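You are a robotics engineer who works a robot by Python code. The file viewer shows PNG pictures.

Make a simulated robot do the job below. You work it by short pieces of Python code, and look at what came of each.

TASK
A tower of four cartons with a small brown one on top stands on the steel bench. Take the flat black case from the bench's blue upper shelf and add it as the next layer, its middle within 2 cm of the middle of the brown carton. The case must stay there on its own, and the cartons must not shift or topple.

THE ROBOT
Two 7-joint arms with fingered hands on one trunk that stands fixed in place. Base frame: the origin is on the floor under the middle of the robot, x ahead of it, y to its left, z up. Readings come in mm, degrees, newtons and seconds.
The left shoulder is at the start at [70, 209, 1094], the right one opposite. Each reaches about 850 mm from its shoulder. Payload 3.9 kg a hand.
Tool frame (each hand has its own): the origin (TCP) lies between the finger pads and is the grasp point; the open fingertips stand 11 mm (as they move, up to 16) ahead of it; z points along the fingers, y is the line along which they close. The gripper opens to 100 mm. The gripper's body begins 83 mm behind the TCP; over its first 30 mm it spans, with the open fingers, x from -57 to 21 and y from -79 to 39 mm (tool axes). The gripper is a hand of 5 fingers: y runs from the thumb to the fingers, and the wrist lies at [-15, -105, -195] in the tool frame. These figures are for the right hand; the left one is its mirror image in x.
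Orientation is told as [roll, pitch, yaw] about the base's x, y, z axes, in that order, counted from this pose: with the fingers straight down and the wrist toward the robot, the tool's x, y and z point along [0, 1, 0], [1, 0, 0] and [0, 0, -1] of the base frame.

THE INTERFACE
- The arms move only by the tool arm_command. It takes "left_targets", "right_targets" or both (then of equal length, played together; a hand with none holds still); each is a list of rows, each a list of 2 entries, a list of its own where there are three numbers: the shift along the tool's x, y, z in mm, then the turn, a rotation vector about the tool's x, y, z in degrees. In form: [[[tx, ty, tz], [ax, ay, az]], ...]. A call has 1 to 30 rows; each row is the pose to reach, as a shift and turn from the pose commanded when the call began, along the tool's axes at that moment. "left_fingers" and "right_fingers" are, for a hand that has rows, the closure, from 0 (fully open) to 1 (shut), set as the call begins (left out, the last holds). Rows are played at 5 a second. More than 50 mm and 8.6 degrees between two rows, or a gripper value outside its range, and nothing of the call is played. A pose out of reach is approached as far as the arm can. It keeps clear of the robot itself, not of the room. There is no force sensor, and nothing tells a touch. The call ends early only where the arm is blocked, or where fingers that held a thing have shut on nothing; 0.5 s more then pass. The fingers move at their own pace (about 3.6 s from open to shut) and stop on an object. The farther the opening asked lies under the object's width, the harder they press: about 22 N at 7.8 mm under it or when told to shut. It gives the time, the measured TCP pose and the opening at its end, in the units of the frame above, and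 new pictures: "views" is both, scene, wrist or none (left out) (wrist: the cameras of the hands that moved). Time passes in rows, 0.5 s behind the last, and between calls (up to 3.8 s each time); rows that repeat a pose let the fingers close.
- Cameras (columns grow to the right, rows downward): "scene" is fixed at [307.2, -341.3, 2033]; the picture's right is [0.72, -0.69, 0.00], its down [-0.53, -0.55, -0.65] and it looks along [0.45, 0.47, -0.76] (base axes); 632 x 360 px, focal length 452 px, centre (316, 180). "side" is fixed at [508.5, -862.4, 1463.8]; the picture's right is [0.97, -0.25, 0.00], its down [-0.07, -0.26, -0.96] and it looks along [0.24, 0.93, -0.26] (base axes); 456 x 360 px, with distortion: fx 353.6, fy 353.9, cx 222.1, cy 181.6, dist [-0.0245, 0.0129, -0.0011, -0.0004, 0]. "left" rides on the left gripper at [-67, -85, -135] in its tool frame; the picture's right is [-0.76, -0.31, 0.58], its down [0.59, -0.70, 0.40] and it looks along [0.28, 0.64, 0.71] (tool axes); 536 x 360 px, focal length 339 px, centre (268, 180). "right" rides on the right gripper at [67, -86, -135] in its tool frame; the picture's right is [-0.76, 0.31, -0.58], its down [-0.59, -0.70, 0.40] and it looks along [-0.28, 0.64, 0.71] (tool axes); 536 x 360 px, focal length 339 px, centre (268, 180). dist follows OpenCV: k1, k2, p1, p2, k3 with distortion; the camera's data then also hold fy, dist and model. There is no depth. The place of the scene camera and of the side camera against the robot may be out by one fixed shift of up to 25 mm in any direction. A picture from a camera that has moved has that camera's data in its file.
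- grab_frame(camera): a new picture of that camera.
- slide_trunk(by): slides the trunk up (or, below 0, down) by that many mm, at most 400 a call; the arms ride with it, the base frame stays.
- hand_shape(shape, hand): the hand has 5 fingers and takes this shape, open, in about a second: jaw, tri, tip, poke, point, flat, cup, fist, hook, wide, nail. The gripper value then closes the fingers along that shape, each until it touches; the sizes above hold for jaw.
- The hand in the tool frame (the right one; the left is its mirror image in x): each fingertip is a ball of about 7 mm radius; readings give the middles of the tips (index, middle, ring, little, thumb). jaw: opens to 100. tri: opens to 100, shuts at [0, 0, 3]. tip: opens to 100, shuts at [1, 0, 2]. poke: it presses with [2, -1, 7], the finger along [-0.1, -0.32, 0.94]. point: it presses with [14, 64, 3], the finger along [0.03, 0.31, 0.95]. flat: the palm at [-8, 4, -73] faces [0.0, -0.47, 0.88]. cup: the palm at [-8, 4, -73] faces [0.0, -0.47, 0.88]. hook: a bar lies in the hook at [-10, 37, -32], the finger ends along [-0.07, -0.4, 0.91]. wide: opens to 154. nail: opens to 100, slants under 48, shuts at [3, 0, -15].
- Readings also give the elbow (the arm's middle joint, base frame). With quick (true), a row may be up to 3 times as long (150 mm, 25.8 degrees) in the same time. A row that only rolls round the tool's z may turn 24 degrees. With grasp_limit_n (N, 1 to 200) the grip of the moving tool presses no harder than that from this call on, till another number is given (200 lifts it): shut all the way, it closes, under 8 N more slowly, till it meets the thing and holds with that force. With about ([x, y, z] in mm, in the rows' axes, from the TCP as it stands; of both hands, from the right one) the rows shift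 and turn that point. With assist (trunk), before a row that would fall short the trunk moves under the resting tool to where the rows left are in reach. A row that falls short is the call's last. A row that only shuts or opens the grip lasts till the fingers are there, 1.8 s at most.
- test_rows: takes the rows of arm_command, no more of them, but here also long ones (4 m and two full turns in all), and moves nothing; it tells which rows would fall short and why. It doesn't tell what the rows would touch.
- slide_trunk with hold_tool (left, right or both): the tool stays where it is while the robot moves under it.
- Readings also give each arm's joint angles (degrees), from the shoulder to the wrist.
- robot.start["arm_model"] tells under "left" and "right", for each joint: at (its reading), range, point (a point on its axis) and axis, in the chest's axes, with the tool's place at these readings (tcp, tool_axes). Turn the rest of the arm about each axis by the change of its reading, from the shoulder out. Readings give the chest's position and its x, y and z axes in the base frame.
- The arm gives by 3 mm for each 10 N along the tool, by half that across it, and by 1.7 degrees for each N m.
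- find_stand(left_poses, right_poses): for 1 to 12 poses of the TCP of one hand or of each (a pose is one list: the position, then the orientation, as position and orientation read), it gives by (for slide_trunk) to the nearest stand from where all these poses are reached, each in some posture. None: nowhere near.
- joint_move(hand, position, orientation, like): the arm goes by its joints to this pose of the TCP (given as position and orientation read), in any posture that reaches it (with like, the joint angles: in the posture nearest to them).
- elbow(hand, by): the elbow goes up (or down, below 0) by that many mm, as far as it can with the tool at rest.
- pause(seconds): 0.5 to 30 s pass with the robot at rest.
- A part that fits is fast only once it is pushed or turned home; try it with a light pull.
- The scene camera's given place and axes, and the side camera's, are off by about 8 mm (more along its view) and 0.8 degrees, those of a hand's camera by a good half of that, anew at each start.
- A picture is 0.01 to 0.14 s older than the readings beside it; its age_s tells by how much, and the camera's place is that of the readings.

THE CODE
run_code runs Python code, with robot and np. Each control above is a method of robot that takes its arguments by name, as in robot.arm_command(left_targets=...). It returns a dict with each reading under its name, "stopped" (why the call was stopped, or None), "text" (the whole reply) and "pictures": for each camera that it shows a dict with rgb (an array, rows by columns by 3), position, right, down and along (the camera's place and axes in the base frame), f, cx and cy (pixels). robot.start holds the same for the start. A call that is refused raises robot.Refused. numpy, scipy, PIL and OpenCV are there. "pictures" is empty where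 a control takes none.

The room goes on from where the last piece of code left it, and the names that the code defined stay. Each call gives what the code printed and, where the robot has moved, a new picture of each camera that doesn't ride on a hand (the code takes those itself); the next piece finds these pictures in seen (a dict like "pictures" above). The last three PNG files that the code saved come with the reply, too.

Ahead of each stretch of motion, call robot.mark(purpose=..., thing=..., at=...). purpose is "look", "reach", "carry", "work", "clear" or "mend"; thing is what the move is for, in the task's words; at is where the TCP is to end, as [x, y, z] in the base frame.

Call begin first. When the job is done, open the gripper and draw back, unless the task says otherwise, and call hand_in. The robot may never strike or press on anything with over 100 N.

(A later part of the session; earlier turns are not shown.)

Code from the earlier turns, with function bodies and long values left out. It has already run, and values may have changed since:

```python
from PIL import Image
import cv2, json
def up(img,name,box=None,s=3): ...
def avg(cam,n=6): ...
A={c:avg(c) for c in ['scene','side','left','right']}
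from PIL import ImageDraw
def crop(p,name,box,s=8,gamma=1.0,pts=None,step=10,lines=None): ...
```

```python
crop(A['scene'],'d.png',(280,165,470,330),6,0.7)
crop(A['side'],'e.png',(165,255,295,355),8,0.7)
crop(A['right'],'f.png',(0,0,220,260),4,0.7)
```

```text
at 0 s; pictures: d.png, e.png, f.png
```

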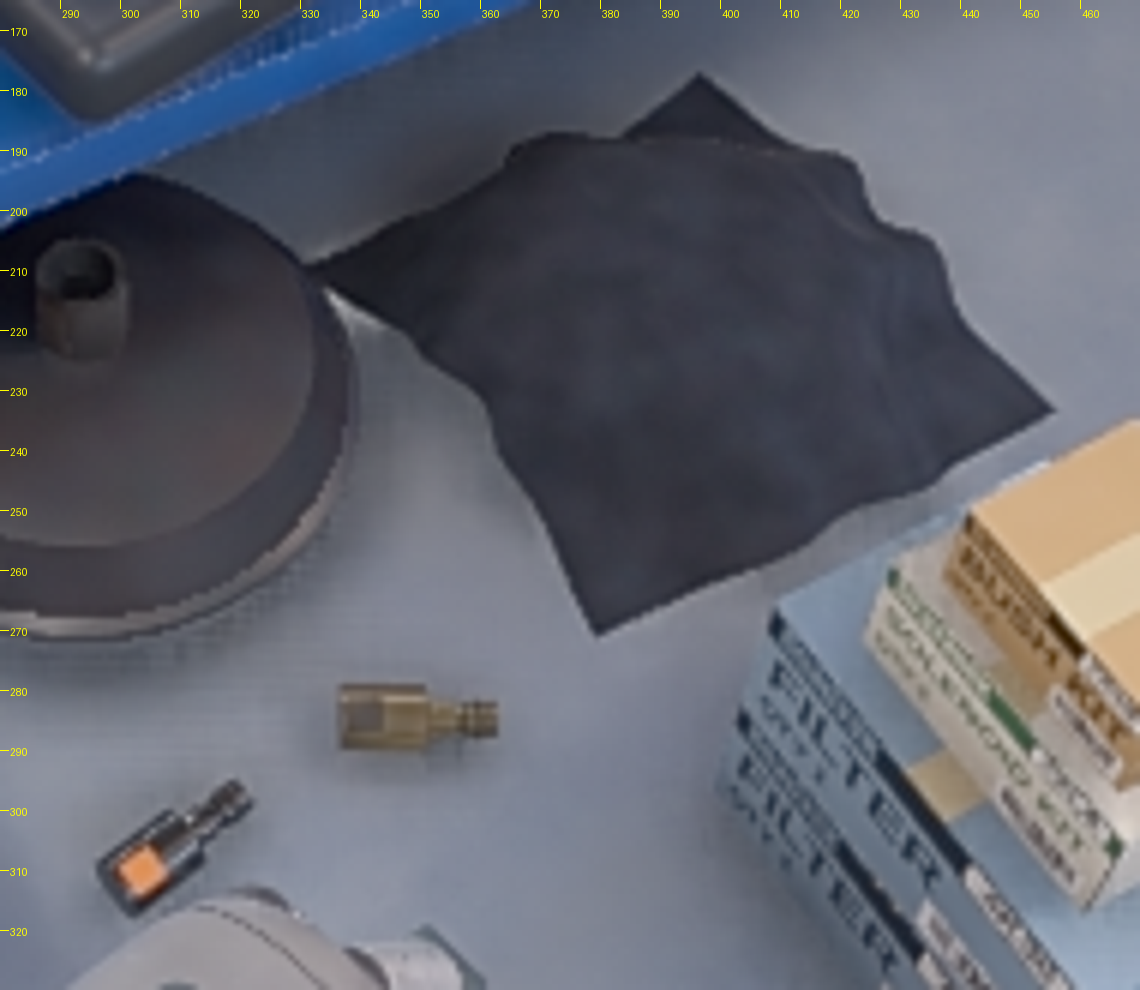

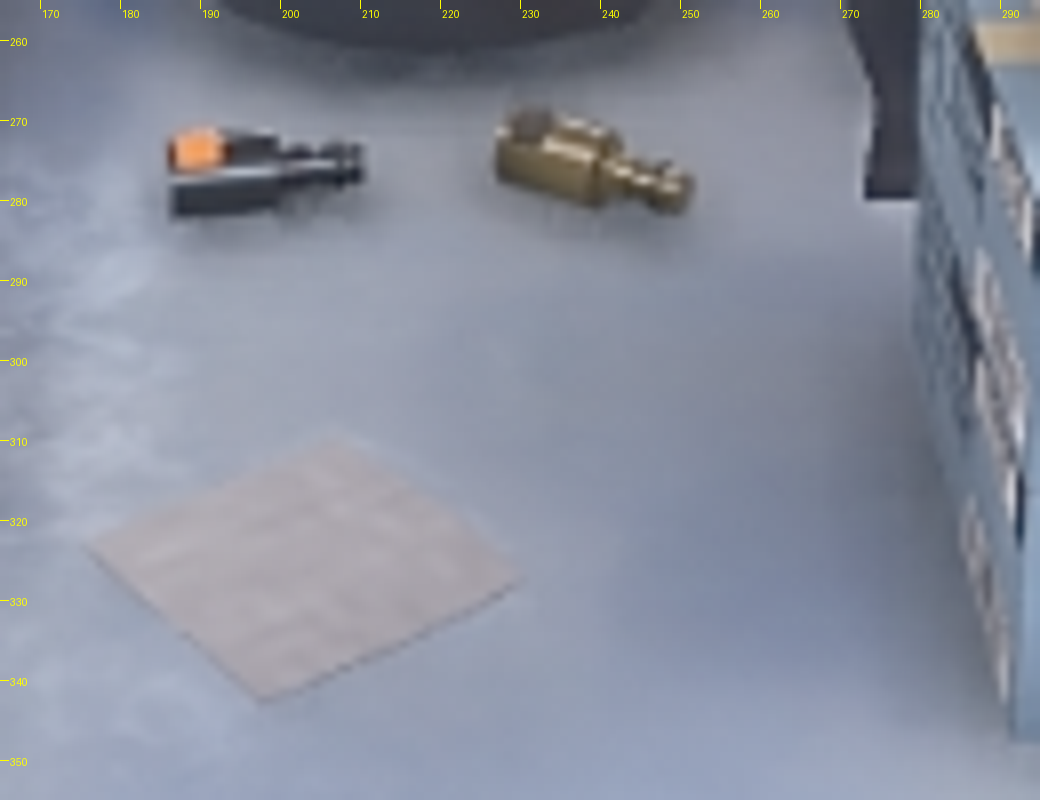

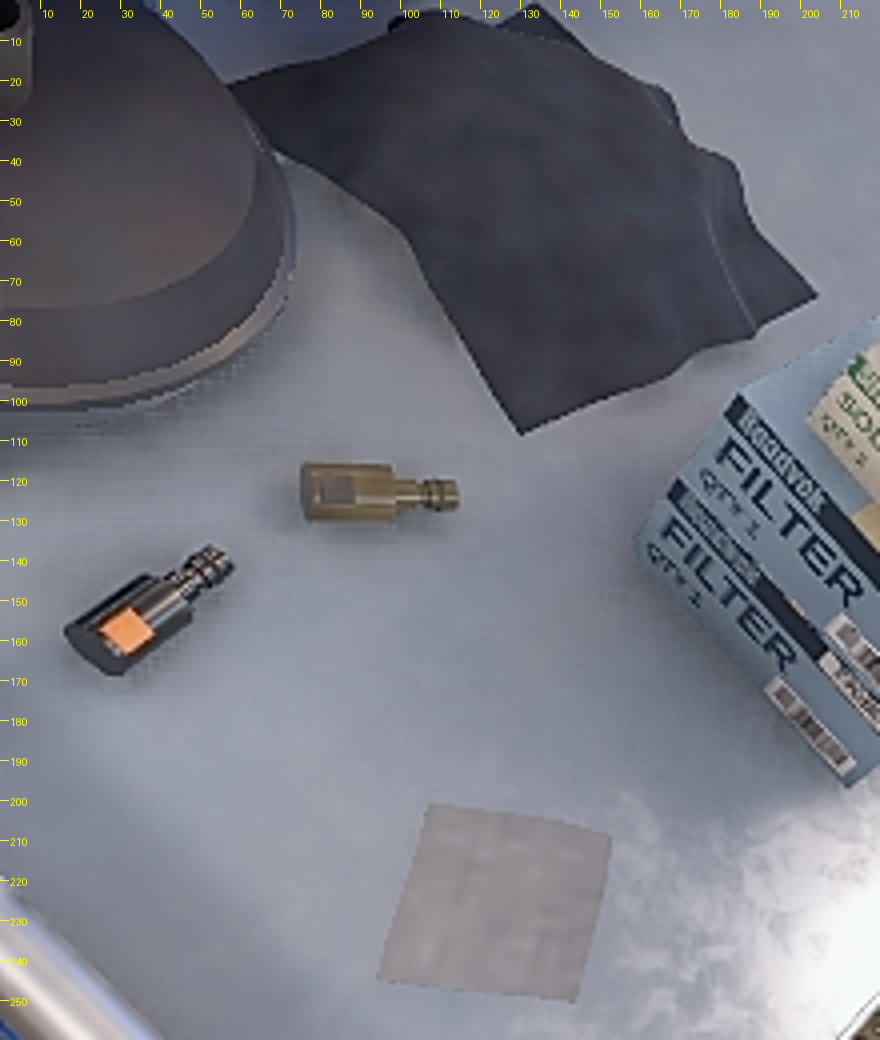

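```python
from scipy.spatial.transform import Rotation as Ro
from scipy.optimize import least_squares
R0=np.array([[0,1,0],[1,0,0],[0,0,-1.]]).T
def Rof(o): return Ro.from_euler('xyz',o,degrees=True).as_matrix()@R0
def oof(R): return Ro.from_matrix(R@R0.T).as_euler('xyz',degrees=True)
def camR(p):
    M=np.array([p['right'],p['down'],p['along']]).T
    u,_,v=np.linalg.svd(M); return u@v
def proj(p,X,c=None):
    R=camR(p); t=np.array(p['position'],float)
    if c is not None:
        t=t+R@c[:3]; R=R@Ro.from_rotvec(np.radians(c[3:6])).as_matrix()
    Y=(np.atleast_2d(X)-t)@R
    x=Y[:,0]/Y[:,2]; y=Y[:,1]/Y[:,2]
    if 'dist' in p:
        k1,k2,p1,p2,k3=p['dist']; r2=x*x+y*y; g=1+k1*r2+k2*r2**2+k3*r2**3
        x,y=x*g+2*p1*x*y+p2*(r2+2*x*x), y*g+p1*(r2+2*y*y)+2*p2*x*y
    return np.c_[p['f']*x+p['cx'],p.get('fy',p['f'])*y+p['cy']]
def ray(p,uv,c=None):
    R=camR(p); t=np.array(p['position'],float)
    if c is not None:
        t=t+R@c[:3]; R=R@Ro.from_rotvec(np.radians(c[3:6])).as_matrix()
    x=(uv[0]-p['cx'])/p['f']; y=(uv[1]-p['cy'])/p.get('fy',p['f'])
    if 'dist' in p:
        x,y=cv2.undistortPoints(np.array([[[x,y]]]),np.eye(3),np.array(p['dist']))[0,0]
    d=R@np.array([x,y,1]); return t,d/np.linalg.norm(d)
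def onz(p,uv,z,c=None):
    t,d=ray(p,uv,c); return t+d*(z-t[2])/d[2]
V={k:(k,A[k]) for k in A}
obs=[]
def add(v,o,s,**kw):
    for n,q in kw.items(): obs.append((v,n,np.array([o[0]+q[0]/s,o[1]+q[1]/s])))
add('scene',(390,225),8,bNW=(415,195),bNE=(636,77),bSE=(893,356),bSW=(662,489),bbSW=(615,578),wSW=(622,645),wSE=(905,475),wNW=(310,272),uNW=(157,328),uSW=(580,868),uSE=(962,631))
add('side',(260,195),7,bNW=(273,85),bNE=(511,84),bSE=(606,197),bSW=(339,200),bbSW=(331,350),wNW=(224,209),wSW=(308,377),wSE=(642,375),uNW=(147,334),uSW=(250,614),uSE=(729,611),ubSW=(222,1068),clR=(745,600))
add('right',(150,55),7,bNW=(603,151),bNE=(759,60),bSE=(984,329),bSW=(848,446),bbSW=(752,532),wNW=(452,233),wSW=(763,594),wSE=(929,444),uNW=(243,301),uSW=(682,799),uSE=(906,586),ubSW=(433,996))
add('left',(350,0),6,uNW=(447,216),ubSW=(1097,230),clN=(330,615),clR=(160,218),org=(574,1060),pN=(940,796))
add('scene',(280,165),6,clN=(597,637),clR=(1056,410),clF=(700,72),org=(141,871))
add('side',(165,255),8,org=(198,149),pN=(335,437),pE=(525,580),pS=(265,704),pW=(85,545),clN=(865,198))
add('right',(0,0),4,clN=(522,435),clR=(818,296),clF=(537,3),org=(127,630),pN=(429,803),pE=(612,836),pS=(577,1002),pW=(377,979))
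add('scene',(155,85),6,sT=(275,853),sB=(287,897),sd=(696,768),o1n=(424,690),o1f=(335,543),sBk=(62,402),wn=(1239,383),wf=(1065,110),o2f=(1013,200),o2n=(1088,322))
add('side',(125,110),8,sT=(72,345),sB=(77,416),sd=(425,340),o1n=(274,307),sBk=(197,240))
add('left',(185,10),5,sT=(777,1040),sB=(824,1076),sd=(789,539),o1n=(592,845),o1f=(365,965),wn=(480,103),wf=(133,312),o2f=(207,332),o2n=(358,238))
S=robot.start
def tipW(r,h,i): return np.array(r[h+'_position'])+Rof(r[h+'_orientation'])@np.array(r[h+'_fingertips'][i])
known=[('side',tipW(S,'right',4),np.array([50.3,93.5]),1.0),('side',tipW(S,'right',1),np.array([120.8,93.0]),1.0),('side',tipW(S,'left',4),np.array([62,74.8]),1.0),
 ('scene',tipW(S,'left',4),np.array([40+303/8,115+755/8]),1.5),('scene',tipW(S,'left',0),np.array([40+868/8,115+440/8]),1.5)]
cams=['scene','side','left','right']
def BA(verbose=True):
    names=sorted({n for _,n,_ in obs})
    X0=[]
    for n in names:
        M=np.zeros((3,3)); b=np.zeros(3)
        for v,m,uv in obs:
            if m==n:
                t,d=ray(V[v][1],uv); Q=np.eye(3)-np.outer(d,d); M+=Q; b+=Q@t
        X0.append(np.linalg.solve(M,b))
    def unpack(x): return {c:x[6*i:6*i+6] for i,c in enumerate(cams)},x[24:27],{n:x[27+3*i:30+3*i] for i,n in enumerate(names)}
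    def res(x):
        C,sh,X=unpack(x); r=[]
        for v,n,uv in obs: r+=list((proj(V[v][1],X[n],C[V[v][0]])[0]-uv)/0.5)
        for v,Xk,uv,s in known: r+=list((proj(V[v][1],Xk,C[V[v][0]])[0]-uv)/s)
        for c in cams:
            if c in('scene','side'):
                r+=list((C[c][:3]-camR(A[c]).T@sh)/np.array([5,5,9])); r+=list(C[c][3:]/0.5)
            else:
                r+=list(C[c][:3]/np.array([2.5,2.5,4])); r+=list(C[c][3:]/0.3)
        r+=list(sh/12)
        for g in (['bNW','bNE','bSE','bSW'],['uNW','uSW','uSE'],['pN','pE','pS','pW','ubSW'],['sT','sBk']):
            z=np.array([X[n][2] for n in g]); r+=list((z-z.mean())/0.7)
        return np.array(r)
    s=least_squares(res,np.r_[np.zeros(27),np.ravel(X0)],loss='soft_l1',f_scale=2)
    C,sh,X=unpack(s.x)
    cov=np.linalg.inv(s.jac.T@s.jac); sd=np.sqrt(np.diag(cov))
    if verbose:
        for c in cams: print(c,C[c].round(2))
        print('shift',sh.round(1),'cost',s.cost)
        for i,n in enumerate(names): print(n,X[n].round(1),sd[27+3*i:30+3*i].round(1))
        for v,n,uv in obs:
            e=proj(V[v][1],X[n],C[V[v][0]])[0]-uv
            if np.abs(e).max()>0.9: print('res',v,n,e.round(1))
        for v,Xk,uv,s_ in known: print('known',v,(proj(V[v][1],Xk,C[V[v][0]])[0]-uv).round(1))
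    return C,X
C,X=BA()
```

```text
scene [-4.84 16.82 20.79  0.3   0.56 -0.3 ]
side [-4.380e+00  1.537e+01 -2.780e+00 -2.300e-01 -1.000e-02  4.000e-01]
left [ 0.5   1.07 -4.74  0.07  0.2  -0.04]
right [ 0.67 -2.62  5.9   0.1  -0.17 -0.12]
shift [ -5.4  -1.  -16.6] cost 18.358184524793725
bNE [ 946.9 -175.5 1169. ] [4.4 2.9 3. ]
bNW [ 869.7 -155.6 1168.9] [3.9 2.7 3. ]
bSE [ 920.9 -271.5 1169.1] [4.3 3.2 3. ]
bSW [ 843.4 -251.6 1168.8] [3.7 3.1 3. ]
bbSW [ 844.1 -252.1 1120.5] [3.8 3.1 3.3]
clF [1168.5  165.2  904.1] [10.4  5.1  9.4]
clN [870.6 -19.5 898.5] [4.4 2.9 5.1]
clR [1130.8  -93.   897. ] [6.5 3.4 5.5]
o1f [ 595.7  283.3 1261.7] [2.8 3.1 3.5]
o1n [ 580.1  207.  1262. ] [2.2 2.3 2.6]
o2f [ 905.5  246.9 1263.1] [4.9 3.1 3.5]
o2n [ 875.4  174.9 1266.1] [4.5 2.7 3.3]
org [633.8  32.1 925.7] [2.8 2.5 4.7]
pE [ 693.5 -190.3  899.1] [3.2 3.  4.7]
pN [ 653.9 -110.   899.4] [2.9 2.7 4.7]
pS [ 609.7 -222.1  899.2] [2.7 3.  4.7]
pW [ 570.2 -140.9  899. ] [2.5 2.8 4.7]
sB [ 504.2  191.3 1227.1] [1.8 2.2 2.8]
sBk [ 564.7  421.1 1254.6] [2.5 4.2 2.8]
sT [ 504.6  191.2 1254.2] [1.8 2.2 2.6]
sd [ 626.   118.  1260.9] [2.3 2.  2.5]
uNW [ 851.5 -104.8 1057.8] [3.9 2.7 3.7]
uSE [ 939.5 -323.  1057.9] [4.6 3.6 3.7]
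uSW [ 803.9 -287.5 1057.9] [3.6 3.3 3.6]
ubSW [ 803.4 -287.1  898.8] [3.9 3.5 4.7]
wNW [ 862.3 -138.7 1118.7] [3.9 2.7 3.4]
wSE [ 927.3 -288.8 1119.1] [4.4 3.4 3.4]
wSW [ 830.3 -263.9 1118.6] [3.7 3.1 3.3]
wf [ 964.7  275.3 1259.4] [5.5 3.5 3.7]
wn [ 893.9  111.4 1263.1] [4.5 2.5 3.2]
known side [ 0.8 -0.3]
known side [-0.   0.2]
known side [ 0.  -0.1]
known scene [-0.6 -0.1]
known scene [0.  1.2]
at 0 s; pictures: none, as the robot has not moved
```

```python
from scipy.spatial import ConvexHull
sil={'scene':[(155+x/6,85+y/6) for x,y in [(568,300),(569,335),(590,367),(700,477),(810,587),(840,601),(870,593),(960,540),(1060,482),(1076,450),(1076,410),(1050,378),(930,282),(815,185),(790,174),(760,182),(680,225),(590,272)]],
'side':[(125+x/8,110+y/8) for x,y in [(587,190),(588,235),(606,275),(628,315),(660,331),(780,328),(900,323),(935,295),(938,240),(900,195),(860,164),(740,160),(620,159)]],
'left':[(185+x/5,10+y/5) for x,y in [(102,480),(110,460),(200,380),(330,265),(440,176),(470,167),(505,190),(560,285),(610,370),(614,405),(590,433),(450,540),(290,660),(108,540)]]}
u=np.random.RandomState(0).randn(1500,3); u/=np.linalg.norm(u,axis=1)[:,None]
def boxpts(cen,R,dim,r):
    cs=np.array([[a,b,c] for a in(-1,1) for b in(-1,1) for c in(-1,1)])*(np.array(dim)/2-r)
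    pts=np.sign(u)*(np.array(dim)/2-r)+u*r
    return pts@R.T+cen
def hullres(uv,pts):
    h=ConvexHull(uv); return (np.array(pts)@h.equations[:,:2].T+h.equations[:,2]).max(1)
Rz=lambda a:Ro.from_euler('z',a,degrees=True).as_matrix()
def rs(x):
    Q=boxpts(np.array([x[0],x[1],x[7]+x[5]/2]),Rz(x[2]),x[3:6],x[6])
    return np.r_[np.concatenate([hullres(proj(A[c],Q,C[c]),sil[c]) for c in sil]),(x[7]-1255)/3]
s=least_squares(rs,[770,220,-10,100,150,40,10,1255],diff_step=1e-4)
print(s.x.round(1),np.abs(s.fun).max(),s.fun.std()); cs0=s.x
Q=boxpts(np.array([cs0[0],cs0[1],cs0[7]+cs0[5]/2]),Rz(cs0[2]),cs0[3:6],cs0[6])
def hl(p,Q,c):
    uv=proj(p,Q,c); h=ConvexHull(uv); return uv[np.r_[h.vertices,h.vertices[0]]]
crop(A['scene'],'a.png',(200,85,385,215),6,0.7,lines=[hl(A['scene'],Q,C['scene'])])
crop(A['left'],'c.png',(185,10,365,170),6,0.7,lines=[hl(A['left'],Q,C['left'])])
cen=np.array([cs0[0],cs0[1],0])
for n,q,z in [('blk near',(1122,452),1260),('blk far',(1035,323),1260),('blk tip',(945,232),1258),('sock1',(583,207),1283),('sock2',(766,143),1283),('sd far',(385,400),1272),('sd near',(515,555),1270),('bolt',(497,332),1260),('wall1',(178,356),1255),('wall2',(1100,40),1255)]:
    W=onz(A['scene'],(155+q[0]/6,85+q[1]/6),z,C['scene']); print(n,W.round(0),(Rz(cs0[2]).T@(W-cen)).round(0))
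for n in ['sd','o2f','o2n','sT','sBk']: print(n,(Rz(cs0[2]).T@(X[n]-cen)).round(0))
```

```text
[ 769.9  214.6   -4.5  117.4  178.2   44.4   15.  1256.6] 1.1314089457331846 0.45895365285694667
blk near [ 838.  120. 1260.] [  76.  -89. 1260.]
blk far [ 864.  192. 1260.] [  95.  -15. 1260.]
blk tip [ 876.  256. 1258.] [ 102.   49. 1258.]
sock1 [ 762.  345. 1283.] [ -18.  129. 1283.]
sock2 [ 841.  324. 1283.] [  62.  115. 1283.]
sd far [ 648.  322. 1272.] [-130.   97. 1272.]
sd near [ 636.  228. 1270.] [-134.    3. 1270.]
bolt [ 707.  333. 1260.] [ -72.  113. 1260.]
wall1 [ 611.  412. 1255.] [-173.  184. 1255.]
wall2 [1013.  302. 1255.] [ 236.  106. 1255.]
sd [-136. -107. 1261.]
o2f [ 133.   43. 1263.]
o2n [ 108.  -31. 1266.]
sT [-263.  -44. 1254.]
sBk [-221.  190. 1255.]
at 0 s; pictures: a.png, c.png
```

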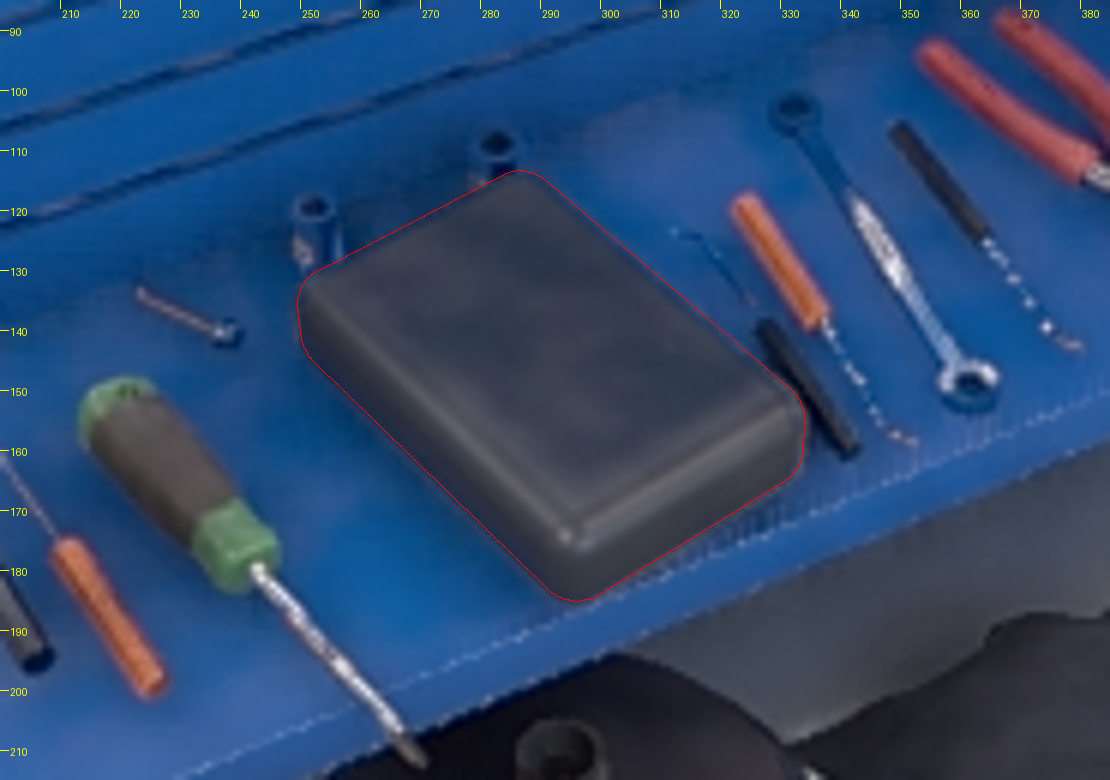

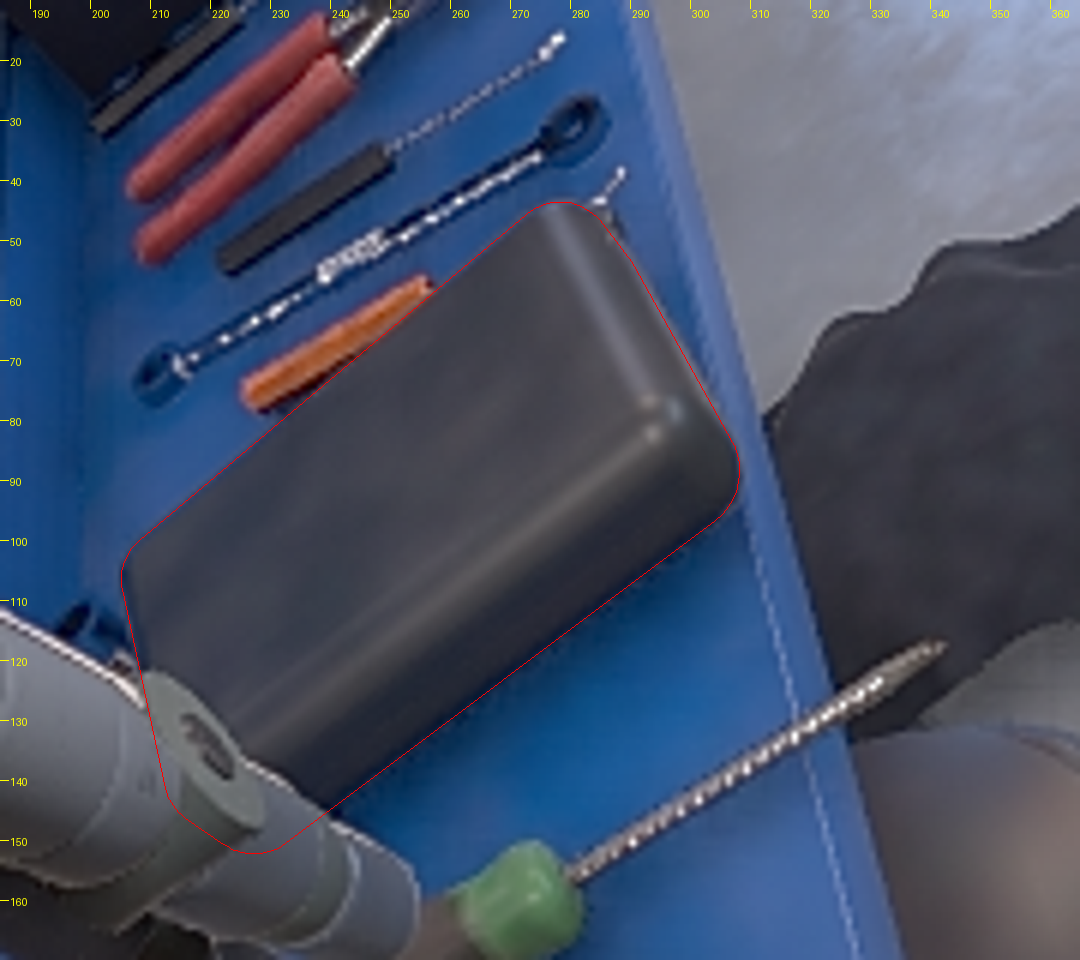

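```python
AM=robot.start['arm_model']
def FK(h,q,full=False):
    m=AM[h]; R=np.eye(3); t=np.zeros(3); pts=[]
    for i in range(7):
        p=np.array(m['point'][i]); a=np.array(m['axis'][i]); a=a/np.linalg.norm(a)
        pts.append(R@p+t)
        Ri=Ro.from_rotvec(a*np.radians(q[i]-m['at'][i])).as_matrix()
        t=t+R@(p-Ri@p); R=R@Ri
    T=R@np.array(m['tcp'])+t; RR=R@np.array(m['tool_axes']).T
    return (T,RR,np.array(pts)) if full else (T,RR)
for h in ['left','right']:
    best=[]
    for q4 in range(2,60,4):
        row=[]
        for q5 in range(-160,161,20):
            q=list(AM[h]['at']); q[3]=q4; q[4]=q5
            T,R,p=FK(h,q,True); row.append(np.linalg.norm(p[5]-p[1]))
        print(h,q4,np.round(row).astype(int))
for n,kw in [('L top',dict(left_poses=[[770,215,1279,0,0,-4.5]])),('R top',dict(right_poses=[[770,215,1279,0,0,-4.5]])),('R place top',dict(right_poses=[[895,-213,1191,0,0,-14]])),('L pitch10',dict(left_poses=[[770,215,1279,0,-10,-4.5]])),('L pitch15',dict(left_poses=[[770,215,1279,0,-15,-4.5]]))]:
    try: print(n,robot.find_stand(**kw))
    except Exception as e: print(n,'ERR',e)
```

```text
left 2 [626 626 626 626 626 626 626 626 626 626 626 626 626 626 626 626 626]
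left 6 [627 627 627 627 627 627 627 627 627 627 627 627 627 627 627 627 627]
left 10 [628 628 628 628 628 628 628 628 628 628 628 628 628 628 628 628 628]
left 14 [628 628 628 628 628 628 628 628 628 628 628 628 628 628 628 628 628]
left 18 [627 627 627 627 627 627 627 627 627 627 627 627 627 627 627 627 627]
left 22 [625 625 625 625 625 625 625 625 625 625 625 625 625 625 625 625 625]
left 26 [622 622 622 622 622 622 622 622 622 622 622 622 622 622 622 622 622]
left 30 [619 619 619 619 619 619 619 619 619 619 619 619 619 619 619 619 619]
left 34 [615 615 615 615 615 615 615 615 615 615 615 615 615 615 615 615 615]
left 38 [610 610 610 610 610 610 610 610 610 610 610 610 610 610 610 610 610]
left 42 [605 605 605 605 605 605 605 605 605 605 605 605 605 605 605 605 605]
left 46 [599 599 599 599 599 599 599 599 599 599 599 599 599 599 599 599 599]
left 50 [592 592 592 592 592 592 592 592 592 592 592 592 592 592 592 592 592]
left 54 [584 584 584 584 584 584 584 584 584 584 584 584 584 584 584 584 584]
left 58 [576 576 576 576 576 576 576 576 576 576 576 576 576 576 576 576 576]
right 2 [626 626 626 626 626 626 626 626 626 626 626 626 626 626 626 626 626]
right 6 [627 627 627 627 627 627 627 627 627 627 627 627 627 627 627 627 627]
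right 10 [628 628 628 628 628 628 628 628 628 628 628 628 628 628 628 628 628]
right 14 [628 628 628 628 628 628 628 628 628 628 628 628 628 628 628 628 628]
right 18 [627 627 627 627 627 627 627 627 627 627 627 627 627 627 627 627 627]
right 22 [625 625 625 625 625 625 625 625 625 625 625 625 625 625 625 625 625]
right 26 [622 622 622 622 622 622 622 622 622 622 622 622 622 622 622 622 622]
right 30 [619 619 619 619 619 619 619 619 619 619 619 619 619 619 619 619 619]
right 34 [615 615 615 615 615 615 615 615 615 615 615 615 615 615 615 615 615]
right 38 [610 610 610 610 610 610 611 611 610 610 610 610 610 610 610 610 610]
right 42 [605 605 605 605 605 605 605 605 605 605 605 605 605 605 605 605 605]
right 46 [599 599 599 599 599 599 599 599 599 599 599 599 599 599 599 599 599]
right 50 [592 592 592 592 592 592 592 592 592 592 592 592 592 592 592 592 592]
right 54 [584 584 584 584 584 584 584 584 584 584 584 584 584 584 584 584 584]
right 58 [576 576 576 576 576 576 576 576 576 576 576 576 576 576 576 576 576]
L top {'stopped': None, 'text': 'by: None', 'by': None, 'pictures': {}}
R top {'stopped': None, 'text': 'by: None', 'by': None, 'pictures': {}}
R place top {'stopped': None, 'text': 'by: None', 'by': None, 'pictures': {}}
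L pitch10 {'stopped': None, 'text': 'by: None', 'by': None, 'pictures': {}}
L pitch15 {'stopped': None, 'text': 'by: None', 'by': None, 'pictures': {}}
at 0 s; pictures: scene, side
```

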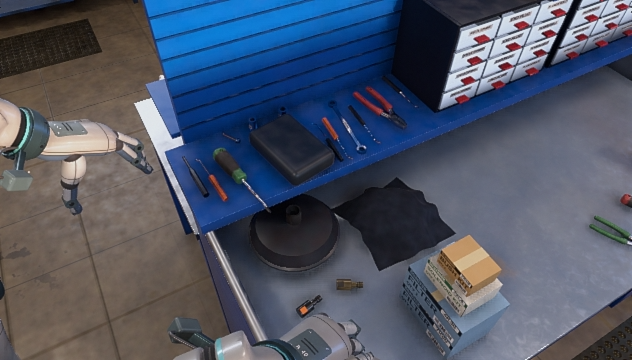

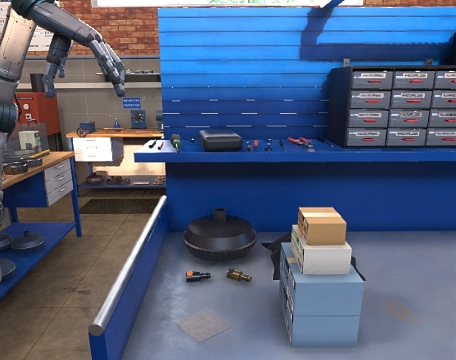

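```python
cmd={h:(np.array(S[h+'_position'],float),Rof(S[h+'_orientation'])) for h in('left','right')}
def rows(h,poses):
    p0,Rr=cmd[h]
    return [[[float(v) for v in Rr.T@(np.array(p)-p0)],[float(v) for v in np.degrees(Ro.from_matrix(Rr.T@R).as_rotvec())]] for p,R in poses]
def wrist(h,p,R): return np.array(p)+R@np.array([15 if h=='left' else -15,-105,-195])
def wd(h,p,R,ch=1198): return np.linalg.norm(wrist(h,p,R)-np.array([70,209 if h=='left' else -209,ch]))
for o in [(0,-8,-4.5),(0,-10,-4.5),(0,-12,-4.5),(0,-15,-4.5),(0,-20,-4.5),(30,-5,-10),(35,-2,-12),(40,0,-14)]:
    p=np.array([770,215,1279]); R=Rof(o)
    r=robot.test_rows(left_targets=rows('left',[(p-[0,0,105],R)]))
    print(o,round(wd('left',p,R)),r['text'])
print(r)
```

```text
(0, -8, -4.5) 627 every row is in reach
left fingertips at the last pose, as now bent (base frame): [[824.0, 206.0, 1182.0], [828.0, 222.0, 1178.0], [830.0, 239.0, 1182.0], [824.0, 255.0, 1202.0], [713.0, 220.0, 1163.0]]
(0, -10, -4.5) 620 every row is in reach
left fingertips at the last pose, as now bent (base frame): [[824.0, 206.0, 1183.0], [828.0, 222.0, 1180.0], [829.0, 239.0, 1184.0], [823.0, 255.0, 1204.0], [714.0, 220.0, 1161.0]]
(0, -12, -4.5) 613 every row is in reach
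left fingertips at the last pose, as now bent (base frame): [[823.0, 206.0, 1185.0], [827.0, 222.0, 1182.0], [829.0, 239.0, 1186.0], [822.0, 255.0, 1206.0], [714.0, 220.0, 1159.0]]
(0, -15, -4.5) 602 every row is in reach
left fingertips at the last pose, as now bent (base frame): [[823.0, 206.0, 1188.0], [827.0, 222.0, 1185.0], [828.0, 239.0, 1189.0], [820.0, 255.0, 1208.0], [715.0, 220.0, 1156.0]]
(0, -20, -4.5) 584 every row is in reach
left fingertips at the last pose, as now bent (base frame): [[821.0, 206.0, 1193.0], [826.0, 222.0, 1190.0], [827.0, 239.0, 1194.0], [817.0, 255.0, 1212.0], [717.0, 220.0, 1151.0]]
(30, -5, -10) 621 every row is in reach
left fingertips at the last pose, as now bent (base frame): [[823.0, 201.0, 1176.0], [828.0, 217.0, 1181.0], [830.0, 230.0, 1193.0], [824.0, 233.0, 1218.0], [714.0, 227.0, 1166.0]]
(35, -2, -12) 625 every row is in reach
left fingertips at the last pose, as now bent (base frame): [[823.0, 200.0, 1172.0], [828.0, 215.0, 1179.0], [831.0, 226.0, 1192.0], [826.0, 228.0, 1218.0], [714.0, 229.0, 1170.0]]
(40, 0, -14) 624 every row is in reach
left fingertips at the last pose, as now bent (base frame): [[822.0, 198.0, 1170.0], [828.0, 213.0, 1178.0], [832.0, 223.0, 1192.0], [827.0, 222.0, 1218.0], [714.0, 231.0, 1172.0]]
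{'stopped': None, 'text': 'every row is in reach\nleft fingertips at the last pose, as now bent (base frame): [[822.0, 198.0, 1170.0], [828.0, 213.0, 1178.0], [832.0, 223.0, 1192.0], [827.0, 222.0, 1218.0], [714.0, 231.0, 1172.0]]', 'every row is in reach': '', 'left fingertips at the last pose, as now bent (base frame)': [[822.0, 198.0, 1170.0], [828.0, 213.0, 1178.0], [832.0, 223.0, 1192.0], [827.0, 222.0, 1218.0], [714.0, 231.0, 1172.0]], 'pictures': {}}
at 0 s; pictures: scene, side
```

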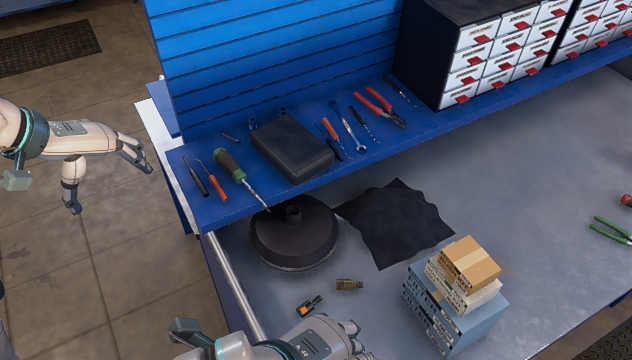

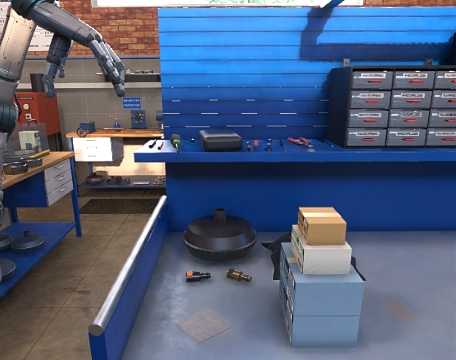

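```python
from scipy.spatial.transform import Slerp
Rx=lambda a:Ro.from_euler('x',a,degrees=True).as_matrix()
Ry=lambda a:Ro.from_euler('y',a,degrees=True).as_matrix()
# right tool axes in the case frame (w,l,up): palm down -> z=+l, y=up
G_dn=np.array([[-1,0,0],[0,0,1],[0,1,0.]]).T
G_up=np.array([[1,0,0],[0,0,-1],[0,1,0.]]).T
print(np.linalg.det(G_dn),np.linalg.det(G_up))
dz=np.array([0,0,105.])
for nm,G in (('down',G_dn),('up',G_up)):
  for cen,psi in (([700,-20,1330],-55),([680,-30,1300],-65)):
    cen=np.array(cen,float); Rc=Rz(psi)
    pre=(cen+Rc@[0,-160,0]-dz,Rc@G); g=(cen+Rc@[0,-64,0]-dz,Rc@G)
    Rp=Rz(-104.5); B=np.array([895,-213.5,1191])
    ab=(B+Rp@[0,-64,70]-dz,Rp@G); pl=(B+Rp@[0,-64,0]-dz,Rp@G); bk=(B+Rp@[0,-170,0]-dz,Rp@G)
    L=[(cmd['right'][0]-dz,cmd['right'][1]),pre,g,ab,pl,bk]
    r=robot.test_rows(right_targets=rows('right',L))
    print(nm,psi,[round(wd('right',p,R,1093)) for p,R in L],r['text'][:400])
    print(oof(g[1]),oof(pl[1]))
# rail position
for uv in [(290/3,985/3),(493/3,592/3)]:
    print([onz(A['side'],uv,z,C['side']).round(0) for z in (1000,1030,1060)])
for uv in [(525/2.5,585/2.5),(655/2.5,845/2.5)]:
    print([onz(A['scene'],uv,z,C['scene']).round(0) for z in (1000,1030,1060)])
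for uv in [(665/2.5,710/2.5),(1335/2.5,497/2.5)]:
    print([onz(A['left'],uv,z,C['left']).round(0) for z in (1000,1030,1060)])
```

```text
1.0 1.0
down -55 [507, 350, 428, 574, 583, 487] right hand would fall short: row 2, 3, 4, 5, 6 (row 2: joint 5 at its end (1 is at the shoulder); short by 44.0 mm and 21.0 degrees; another posture of the arm reaches the last pose; with assist the robot looks for a place from which the rows are in reach)
right fingertips at the last pose, as now bent (base frame): [[732.0, -166.0, 1140.0], [732.0, -184.0, 1142.0], [724.0, -199.0, 1142.0], [700.0
solution.py:74: UserWarning: Gimbal lock detected. Setting third angle to zero since it is not possible to uniquely determine all angles.
[ 35. -90.   0.] [-14.5 -90.    0. ]
down -65 [507, 295, 386, 574, 583, 487] right hand would fall short: row 2, 3, 4, 5, 6 (row 2: joint 4, 5 at its end (1 is at the shoulder); short by 42.0 mm and 19.0 degrees; another posture of the arm reaches the last pose; with assist the robot looks for a place from which the rows are in reach)
right fingertips at the last pose, as now bent (base frame): [[732.0, -166.0, 1140.0], [732.0, -184.0, 1142.0], [724.0, -199.0, 1142.0], [70
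[ 25. -90.   0.] [-14.5 -90.    0. ]
up -55 [507, 407, 476, 607, 591, 496] right hand would fall short: row 2, 3, 4, 5, 6 (row 2: joint 1, 7 at its end (1 is at the shoulder); short by 29.0 mm and 25.0 degrees; another posture of the arm reaches the last pose; with assist the robot looks for a place from which the rows are in reach)
right fingertips at the last pose, as now bent (base frame): [[729.0, -178.0, 1030.0], [737.0, -163.0, 1028.0], [738.0, -145.0, 1028.0], [72
[145.  90.   0.] [-165.5   90.     0. ]
up -65 [507, 352, 431, 607, 591, 496] right hand would fall short: row 2, 3, 4, 5, 6 (row 2: joint 1, 7 at its end (1 is at the shoulder); short by 59.0 mm and 49.0 degrees; another posture of the arm reaches the last pose; with assist the robot looks for a place from which the rows are in reach)
right fingertips at the last pose, as now bent (base frame): [[729.0, -178.0, 1030.0], [737.0, -163.0, 1028.0], [738.0, -145.0, 1028.0], [72
[155.  90.   0.] [-165.5   90.     0. ]
[array([ 409., -252., 1000.]), array([ 416., -293., 1030.]), array([ 422., -334., 1060.])]
[array([ 614.,  532., 1000.]), array([ 606.,  439., 1030.]), array([ 599.,  345., 1060.])]
[array([ 577.,  334., 1000.]), array([ 569.,  314., 1030.]), array([ 561.,  294., 1060.])]
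[array([ 498.,   23., 1000.]), array([ 492.,   12., 1030.]), array([ 486.,    2., 1060.])]
[array([ 617.,  459., 1000.]), array([ 602.,  442., 1030.]), array([ 586.,  426., 1060.])]
[array([ 489.,  -31., 1000.]), array([ 480.,  -23., 1030.]), array([ 471.,  -16., 1060.])]
at 0 s; pictures: scene, side
```

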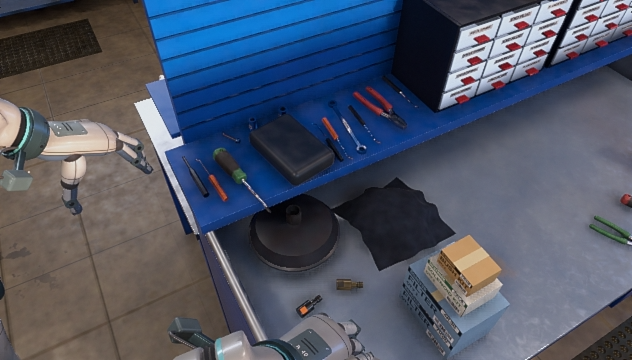

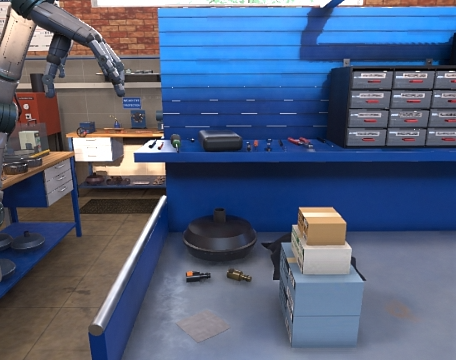

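```python
import warnings; warnings.filterwarnings('ignore')
def IK(h,p,R,q0,ch=1198,w=0.02,qref=None,fix=None):
    lo,hi=np.array(AM[h]['range']).T
    q0=np.clip(q0,lo+.01,hi-.01); qref=q0 if qref is None else qref
    def f(q):
        T,RR=FK(h,q)
        r=np.r_[T+[0,0,ch]-p,3*np.degrees(Ro.from_matrix(RR@R.T).as_rotvec()),w*(q-qref)]
        if fix is not None: r=np.r_[r,q[fix[0]]-fix[1]]
        return r
    s=least_squares(f,q0,bounds=(lo,hi),max_nfev=60)
    return s.x,np.linalg.norm(s.fun[:6])
B=np.array([895,-213.5,1191]); Rp=Rz(-104.5)
for nm,G in (('down',G_dn),('up',G_up)):
    cen=np.array([720,-30,1320.]); Rc=Rz(-55)
    for pn,(p,R) in dict(pre=(cen+Rc@[0,-150,0],Rc@G),g=(cen+Rc@[0,-64,0],Rc@G),pl=(B+Rp@[0,-64,0],Rp@G)).items():
        for q3 in (0,30,60):
            out=[]
            for q5,q6,q7 in [(0,-60,60),(0,60,60),(120,-60,-60),(-120,-60,160),(-120,-60,-160),(0,-60,-120),(90,60,0),(-90,60,120)]:
                q,e=IK('right',p,R,np.array([70,30,q3,80,q5,q6,q7.]),w=0.002,fix=(2,q3))
                if e<0.5 and abs(q[2]-q3)<2 and not any(np.abs(q-o).max()<3 for o in out):
                    out.append(q); print(nm,pn,q.round(0),'elbow',(FK('right',q,True)[2][3]+[0,0,1198]).round(0))
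```

```text
Traceback (most recent call last):
  File "code12", line 20
    q,e=IK('right',p,R,np.array([70,30,q3,80,q5,q6,q7.]),w=0.002,fix=(2,q3))
                                                      ^
SyntaxError: invalid syntax
at 0 s; pictures: none, as the robot has not moved
```

```python
import warnings; warnings.filterwarnings('ignore')
def IK(h,p,R,q0,ch=1198,w=0.02,qref=None,fix=None):
    lo,hi=np.array(AM[h]['range']).T
    q0=np.clip(q0,lo+.01,hi-.01); qref=q0 if qref is None else qref
    def f(q):
        T,RR=FK(h,q)
        r=np.r_[T+[0,0,ch]-p,3*np.degrees(Ro.from_matrix(RR@R.T).as_rotvec()),w*(q-qref)]
        if fix is not None: r=np.r_[r,q[fix[0]]-fix[1]]
        return r
    s=least_squares(f,q0,bounds=(lo,hi),max_nfev=40)
    return s.x,np.linalg.norm(s.fun[:6])
B=np.array([895,-213.5,1191]); Rp=Rz(-104.5)
for nm,G in (('down',G_dn),('up',G_up)):
    cen=np.array([720,-30,1320.]); Rc=Rz(-55)
    for pn,(p,R) in dict(pre=(cen+Rc@[0,-150,0],Rc@G),g=(cen+Rc@[0,-64,0],Rc@G),pl=(B+Rp@[0,-64,0],Rp@G)).items():
        for q3 in (0,30,60):
            out=[]
            for q5,q6,q7 in [(0,-60,60),(0,60,60),(120,-60,-60),(-120,-60,160),(0,-60,-120),(90,60,0)]:
                q,e=IK('right',p,R,np.array([70,30,q3,80,q5,q6,q7],float),w=0.002,fix=(2,q3))
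                if e<0.5 and abs(q[2]-q3)<2 and not any(np.abs(q-o).max()<3 for o in out):
                    out.append(q); print(nm,pn,q.round(0),'elbow',(FK('right',q,True)[2][3]+[0,0,1198]).round(0))
```

```text
down pre [158.  11.   0. 117. -72. 108. -17.] elbow [ 203. -266. 1449.]
down pre [145.  55.  30. 117. -80.  69. -28.] elbow [ 194. -436. 1328.]
down pre [ 145.   55.   30.  117.  138.  -69. -169.] elbow [ 194. -435. 1328.]
down pre [120.  67.  60. 117. -82.  53. -31.] elbow [ 195. -464. 1252.]
down g [147.  -4.  -0. 100. -56. 105.  -8.] elbow [ 251. -189. 1424.]
down g [137.  32.  30. 100. -73.  79. -23.] elbow [ 259. -350. 1366.]
down g [ 137.   32.   30.  100.  152.  -79. -159.] elbow [ 259. -350. 1366.]
down g [116.  49.  60. 100. -79.  59. -29.] elbow [ 265. -408. 1278.]
down pl [108.  -5.  -0.  55.  -9.  89. -41.] elbow [ 352. -183. 1261.]
down pl [ 108.   -5.   -0.   55. -137.  -89. -169.] elbow [ 352. -183. 1261.]
down pl [104.  11.  30.  55. -37.  91. -57.] elbow [ 353. -248. 1243.]
down pl [ 93.  21.  60.  55. -59.  84. -67.] elbow [ 348. -290. 1198.]
up pre [170.  40.  30. 106. 133.  40. -14.] elbow [ 136. -384. 1419.]
up pre [ 169.   41.   31.  106.  -28.  -40. -172.] elbow [ 137. -386. 1417.]
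up pre [148.  56.  60. 106.  98.  57.  -2.] elbow [ 181. -432. 1345.]
up pre [ 148.   56.   60.  106.  -52.  -57. -151.] elbow [ 181. -432. 1345.]
up g [167.  -8.   0.  89.  65. -46. 131.] elbow [ 164. -171. 1469.]
up g [159.  23.  30.  89. 153.  36. -24.] elbow [ 193. -308. 1441.]
up g [140.  39.  60.  89. 105.  51.  -3.] elbow [ 235. -371. 1372.]
up g [ 140.   39.   60.   89.  -48.  -51. -157.] elbow [ 235. -371. 1372.]
up pl [127.  -8.   0.  50. 143.  34.  34.] elbow [ 315. -168. 1346.]
up pl [ 127.   -8.    0.   50.  -20.  -34. -129.] elbow [ 315. -168. 1346.]
up pl [123.   7.  30.  50.  96.  46.  45.] elbow [ 325. -227. 1334.]
up pl [ 123.    7.   30.   50.  -60.  -46. -111.] elbow [ 325. -227. 1334.]
up pl [113.  17.  60.  50.  62.  60.  42.] elbow [ 337. -266. 1295.]
up pl [ 113.   17.   60.   50.  -85.  -60. -106.] elbow [ 337. -266. 1295.]
at 0 s; pictures: none, as the robot has not moved
```

```python
robot.mark(purpose="reach",thing="flat black case",at=[770,215,1279])
r=robot.slide_trunk(by=105,hold_tool='both'); print(r['text'])
r=robot.hand_shape(shape='wide',hand='left'); print(r['text'])
last=r
```

```text
t: 2.0
left_position: [391.3, 183.9, 1476.9]
left_orientation: [-0.2, -0.2, -0.1]
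left_opening: 100.0
left_shape: jaw
left_fingertips: [[-6.7, 55.0, -0.5], [10.4, 56.1, 4.2], [28.5, 58.2, -0.7], [43.0, 54.9, -21.1], [1.0, -57.7, 2.0]]
left_joint angles: [169.6, 40.0, 69.0, 79.3, -13.1, -130.2, 84.1]
left_elbow: [121.4, 372.9, 1432.7]
right_position: [432.3, -202.3, 1438.7]
right_orientation: [0.1, 0.0, 0.0]
right_opening: 100.0
right_shape: jaw
right_fingertips: [[6.6, 54.3, 0.4], [-10.8, 56.5, 4.4], [-28.5, 57.2, 0.2], [-42.5, 53.0, -21.4], [0.3, -57.7, 2.9]]
right_joint angles: [169.7, 43.1, 61.0, 84.3, -21.1, -117.6, 74.3]
right_elbow: [125.7, -385.4, 1422.4]
trunk travel left (down, up): [-840.0, 0.0]
chest position: [0.5, -1.4, 1199.1]
chest axes: [[1.0, 0.0, 0.0], [0.0, 1.0, 0.0], [0.0, 0.0, 1.0]]
t: 2.9
left_position: [391.5, 183.9, 1477.3]
left_orientation: [-0.1, -0.2, -0.1]
left_opening: 152.8
left_shape: wide
left_fingertips: [[-5.9, 82.3, -20.2], [10.9, 84.0, -14.7], [27.6, 82.2, -16.6], [47.1, 74.0, -39.9], [0.1, -84.9, -12.8]]
left_joint angles: [169.6, 39.8, 69.0, 79.0, -13.0, -130.4, 84.1]
left_elbow: [122.7, 371.6, 1431.8]
right_position: [432.4, -202.3, 1439.1]
right_orientation: [0.1, 0.0, 0.0]
right_opening: 100.0
right_shape: jaw
right_fingertips: [[6.6, 54.3, 0.4], [-10.8, 56.5, 4.4], [-28.5, 57.2, 0.2], [-42.5, 53.0, -21.4], [0.3, -57.7, 2.9]]
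right_joint angles: [169.7, 43.0, 61.0, 84.0, -21.0, -117.8, 74.3]
right_elbow: [123.9, -383.4, 1420.4]
trunk travel left (down, up): [-840.0, 0.0]
chest position: [0.5, -1.4, 1198.6]
chest axes: [[1.0, 0.0, 0.0], [0.0, 1.0, 0.0], [0.0, 0.0, 1.0]]
at 3 s; pictures: scene, side
```

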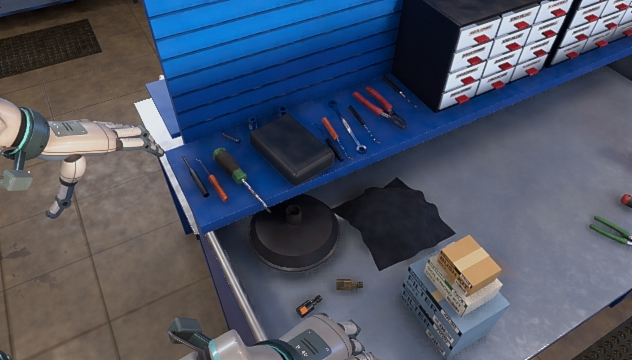

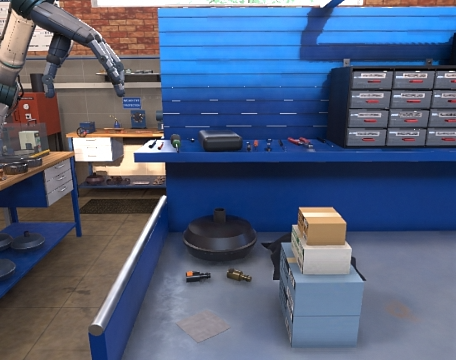

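```python
Tw=np.array(last['left_fingertips']); Tj=np.array(S['left_fingertips']); Ts=np.array([[-6,7,2],[11,7,4],[27,8,0],[43,9,-12],[0,-8,3.]])
def tippath(i,n=160):
    ys=np.array([Tw[i,1],Tj[i,1],Ts[i,1]]); y=np.linspace(ys[0],ys[2],n)
    return np.c_[np.polyval(np.polyfit(ys,[Tw[i,0],Tj[i,0],Ts[i,0]],2),y),y,np.polyval(np.polyfit(ys,[Tw[i,2],Tj[i,2],Ts[i,2]],2),y)]
TP=[tippath(i) for i in range(5)]
dim=cs0[3:6].copy(); rr=14.
cc=np.array([770,214.6,1255.5+22.2]); Rc0=Rz(-4.5)
def sdf(Pl):
    q=np.abs(Pl)-(dim/2-rr); return np.linalg.norm(np.maximum(q,0),axis=-1)+np.minimum(q.max(-1),0)-rr
def contacts(p,R):
    out=[]
    for i in range(5):
        L=(TP[i]@R.T+p-cc)@Rc0; d=sdf(L)-7.5; k=np.argmax(d<0)
        if d.min()>0: out.append(None); continue
        n=np.maximum(np.abs(L[k])-(dim/2-rr),0)*np.sign(L[k]); out.append((L[k],n/np.linalg.norm(n),d[0]))
    return out
from scipy.optimize import brentq
for roll,yaw in [(0,-4.5),(10,-8),(15,-10),(20,-10),(20,-13),(25,-12),(30,-12),(30,-15),(35,-13)]:
    def pose(pt):
        R=Rof([roll,pt,yaw]); p=cc+Rc0@[0,-2,0]; p[2]=1255.5+13-(R@[0,-66,-1])[2]; return p,R
    pt=brentq(lambda a:wd('left',*pose(a),1198.6)-622,-25,10); p,R=pose(pt); c=contacts(p,R)
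    print(roll,round(pt,1),yaw,p.round(0))
    for i in range(5):
        if c[i] is None: print('   ',i,None); continue
        o=c[4][0] if i<4 else np.mean([c[k][0] for k in range(3) if c[k]],0)
        l=c[i][0]-o; l/=np.linalg.norm(l)
        print('   ',i,(c[i][0]+[0,0,22.2]).round(0),'ang',round(np.degrees(np.arccos(l@c[i][1]))),'gap',round(c[i][2]))
```

```text
0 -9.2 -4.5 [ 770.  213. 1278.]
    0 [64. -8. 40.] ang 15 gap 20
    1 [65.  9. 35.] ang 5 gap 20
    2 [65. 26. 38.] ang 16 gap 19
    3 [50. 41. 51.] ang 60 gap 27
    4 [-66.  -1.  14.] ang 10 gap 20
10 -8.2 -8 [ 770.  213. 1277.]
    0 [ 65. -14.  37.] ang 11 gap 18
    1 [66.  4. 34.] ang 1 gap 20
    2 [64. 21. 39.] ang 16 gap 21
    3 [47. 34. 52.] ang 67 gap 33
    4 [-66.   3.  14.] ang 9 gap 20
15 -7.2 -10 [ 770.  213. 1276.]
    0 [ 66. -17.  35.] ang 10 gap 16
    1 [66.  2. 32.] ang 3 gap 19
    2 [64. 19. 39.] ang 14 gap 21
    3 [46. 30. 52.] ang 69 gap 34
    4 [-66.   5.  14.] ang 9 gap 19
20 -6.2 -10 [ 770.  213. 1275.]
    0 [ 66. -17.  32.] ang 10 gap 15
    1 [66.  1. 31.] ang 7 gap 19
    2 [64. 17. 39.] ang 14 gap 21
    3 [44. 28. 52.] ang 71 gap 35
    4 [-66.   5.  14.] ang 9 gap 20
20 -5.7 -13 [ 770.  213. 1274.]
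    0 [ 66. -21.  32.] ang 13 gap 14
    1 [66. -2. 30.] ang 8 gap 18
    2 [65. 14. 37.] ang 10 gap 21
    3 [47. 25. 52.] ang 65 gap 34
    4 [-66.   8.  14.] ang 9 gap 19
25 -4.6 -12 [ 770.  213. 1273.]
    0 [ 66. -20.  28.] ang 13 gap 13
    1 [66. -2. 28.] ang 7 gap 18
    2 [65. 14. 37.] ang 10 gap 20
    3 [46. 24. 52.] ang 69 gap 34
    4 [-66.   7.  14.] ang 8 gap 19
30 -3.3 -12 [ 770.  213. 1271.]
    0 [ 66. -20.  24.] ang 12 gap 13
    1 [66. -2. 26.] ang 6 gap 17
    2 [65. 13. 37.] ang 8 gap 20
    3 [46. 21. 52.] ang 69 gap 34
    4 [-66.   7.  14.] ang 8 gap 19
30 -2.2 -15 [ 770.  213. 1270.]
    0 [ 66. -24.  22.] ang 15 gap 11
    1 [66. -5. 23.] ang 8 gap 16
    2 [66.  9. 34.] ang 1 gap 19
    3 [50. 18. 51.] ang 58 gap 32
    4 [-66.  10.  14.] ang 9 gap 19
35 -1.4 -13 [ 770.  213. 1269.]
    0 [ 66. -22.  19.] ang 13 gap 12
    1 [66. -4. 22.] ang 6 gap 17
    2 [66. 10. 34.] ang 2 gap 19
    3 [48. 17. 51.] ang 63 gap 32
    4 [-66.   8.  14.] ang 7 gap 19
at 3 s; pictures: none, as the robot has not moved
```

```python
def interp(way,step=35,astep=6.5,ease=True,n=None):
    d=[max(np.linalg.norm(b[0]-a[0])/step,np.degrees(Ro.from_matrix(a[1].T@b[1]).magnitude())/astep,1e-6) for a,b in zip(way,way[1:])]
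    s=np.r_[0,np.cumsum(d)]
    if n is None: n=max(2,int(np.ceil(s[-1]*(1.3 if ease else 1))))
    t=np.arange(1,n+1)/n
    if ease: t=0.4*t+0.6*(3*t*t-2*t**3)
    t=np.clip(t*s[-1],0,s[-1]); sl=Slerp(s,Ro.from_matrix([w[1] for w in way])); Pp=np.array([w[0] for w in way])
    return [(np.array([np.interp(x,s,Pp[:,k]) for k in range(3)]),sl(x).as_matrix()) for x in t]
def show(r,hs=('left','right')):
    print('t',r['t'],'stopped',r['stopped'],'chest',r.get('chest position'))
    for h in hs:
        R=Rof(r[h+'_orientation'])
        print(h,r[h+'_position'],r[h+'_orientation'],'open',r[h+'_opening'],'err',(np.array(r[h+'_position'])-cmd[h][0]).round(1),np.degrees(Ro.from_matrix(R@cmd[h][1].T).as_rotvec()).round(2))
        print('   q',r[h+'_joint angles'],'elbow',r[h+'_elbow']); print('   tips',r[h+'_fingertips'])
def go(h,poses,**kw):
    global last
    r=robot.arm_command(**{h+'_targets':rows(h,poses)},**kw)
    cmd[h]=poses[-1]; last=r; show(r,(h,))
    if r['stopped'] or 'short' in r['text']: print(r['text'])
    return r
Rg=Rof([20,-6.4,-11]); pg=np.array([770,213,1275.5])
hov=(np.array([761,206,1324.]),Rof([20,-12,-11]))
mid=(np.array([660,200,1400.]),Rof([15,-12,-8]))
print([round(wd('left',*w,1198.6)) for w in (mid,hov,(pg,Rg))])
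print(((Tw@hov[1].T+hov[0]-cc)@Rc0+[0,0,22]).round(0))
path=interp([cmd['left'],mid,hov],step=38)
t=robot.test_rows(left_targets=rows('left',path)); print(len(path),t['text'])
if 'every row is in reach' in t['text']:
    robot.mark(purpose="reach",thing="flat black case",at=[770,213,1276])
    r=go('left',path)
    H={c:avg(c,3) for c in ('left','scene','side')}
    crop(H['left'],'a.png',(0,0,536,360),2.5,0.7,step=50,lines=[hl(H['left'],Q,C['left'])])
    tips=[tipW(r,'left',i) for i in range(5)]
    crop(H['scene'],'b.png',(180,60,380,215),6,0.7,pts=proj(H['scene'],tips,C['scene']))
    crop(H['side'],'c.png',(150,70,290,170),9,0.7,pts=proj(H['side'],tips,C['side']))
```

```text
[577, 614, 621]
[[ 67. -30. 102.]
 [ 70. -13. 103.]
 [ 69.   2. 110.]
 [ 56.  14. 136.]
 [-94.  -4.  62.]]
14 every row is in reach
left fingertips at the last pose, as now bent (base frame): [[834.0, 180.0, 1357.0], [839.0, 197.0, 1359.0], [839.0, 212.0, 1366.0], [827.0, 225.0, 1392.0], [676.0, 218.0, 1318.0]]
t 6.3 stopped None chest [0.3, -1.2, 1198.8]
left [760.5, 207.2, 1324.1] [20.0, -11.8, -10.7] open 153.6 err [-0.5  1.2  0.1] [0.04 0.2  0.3 ]
   q [121.0, 15.9, 80.3, 34.7, -74.1, -79.8, 27.0] elbow [320.6, 259.3, 1340.1]
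   tips [[-5.8, 82.9, -20.0], [10.6, 83.3, -15.7], [27.2, 84.1, -20.0], [47.0, 76.4, -42.8], [-0.2, -85.2, -14.1]]
at 6 s; pictures: scene, side, a.png, b.png, c.png
```

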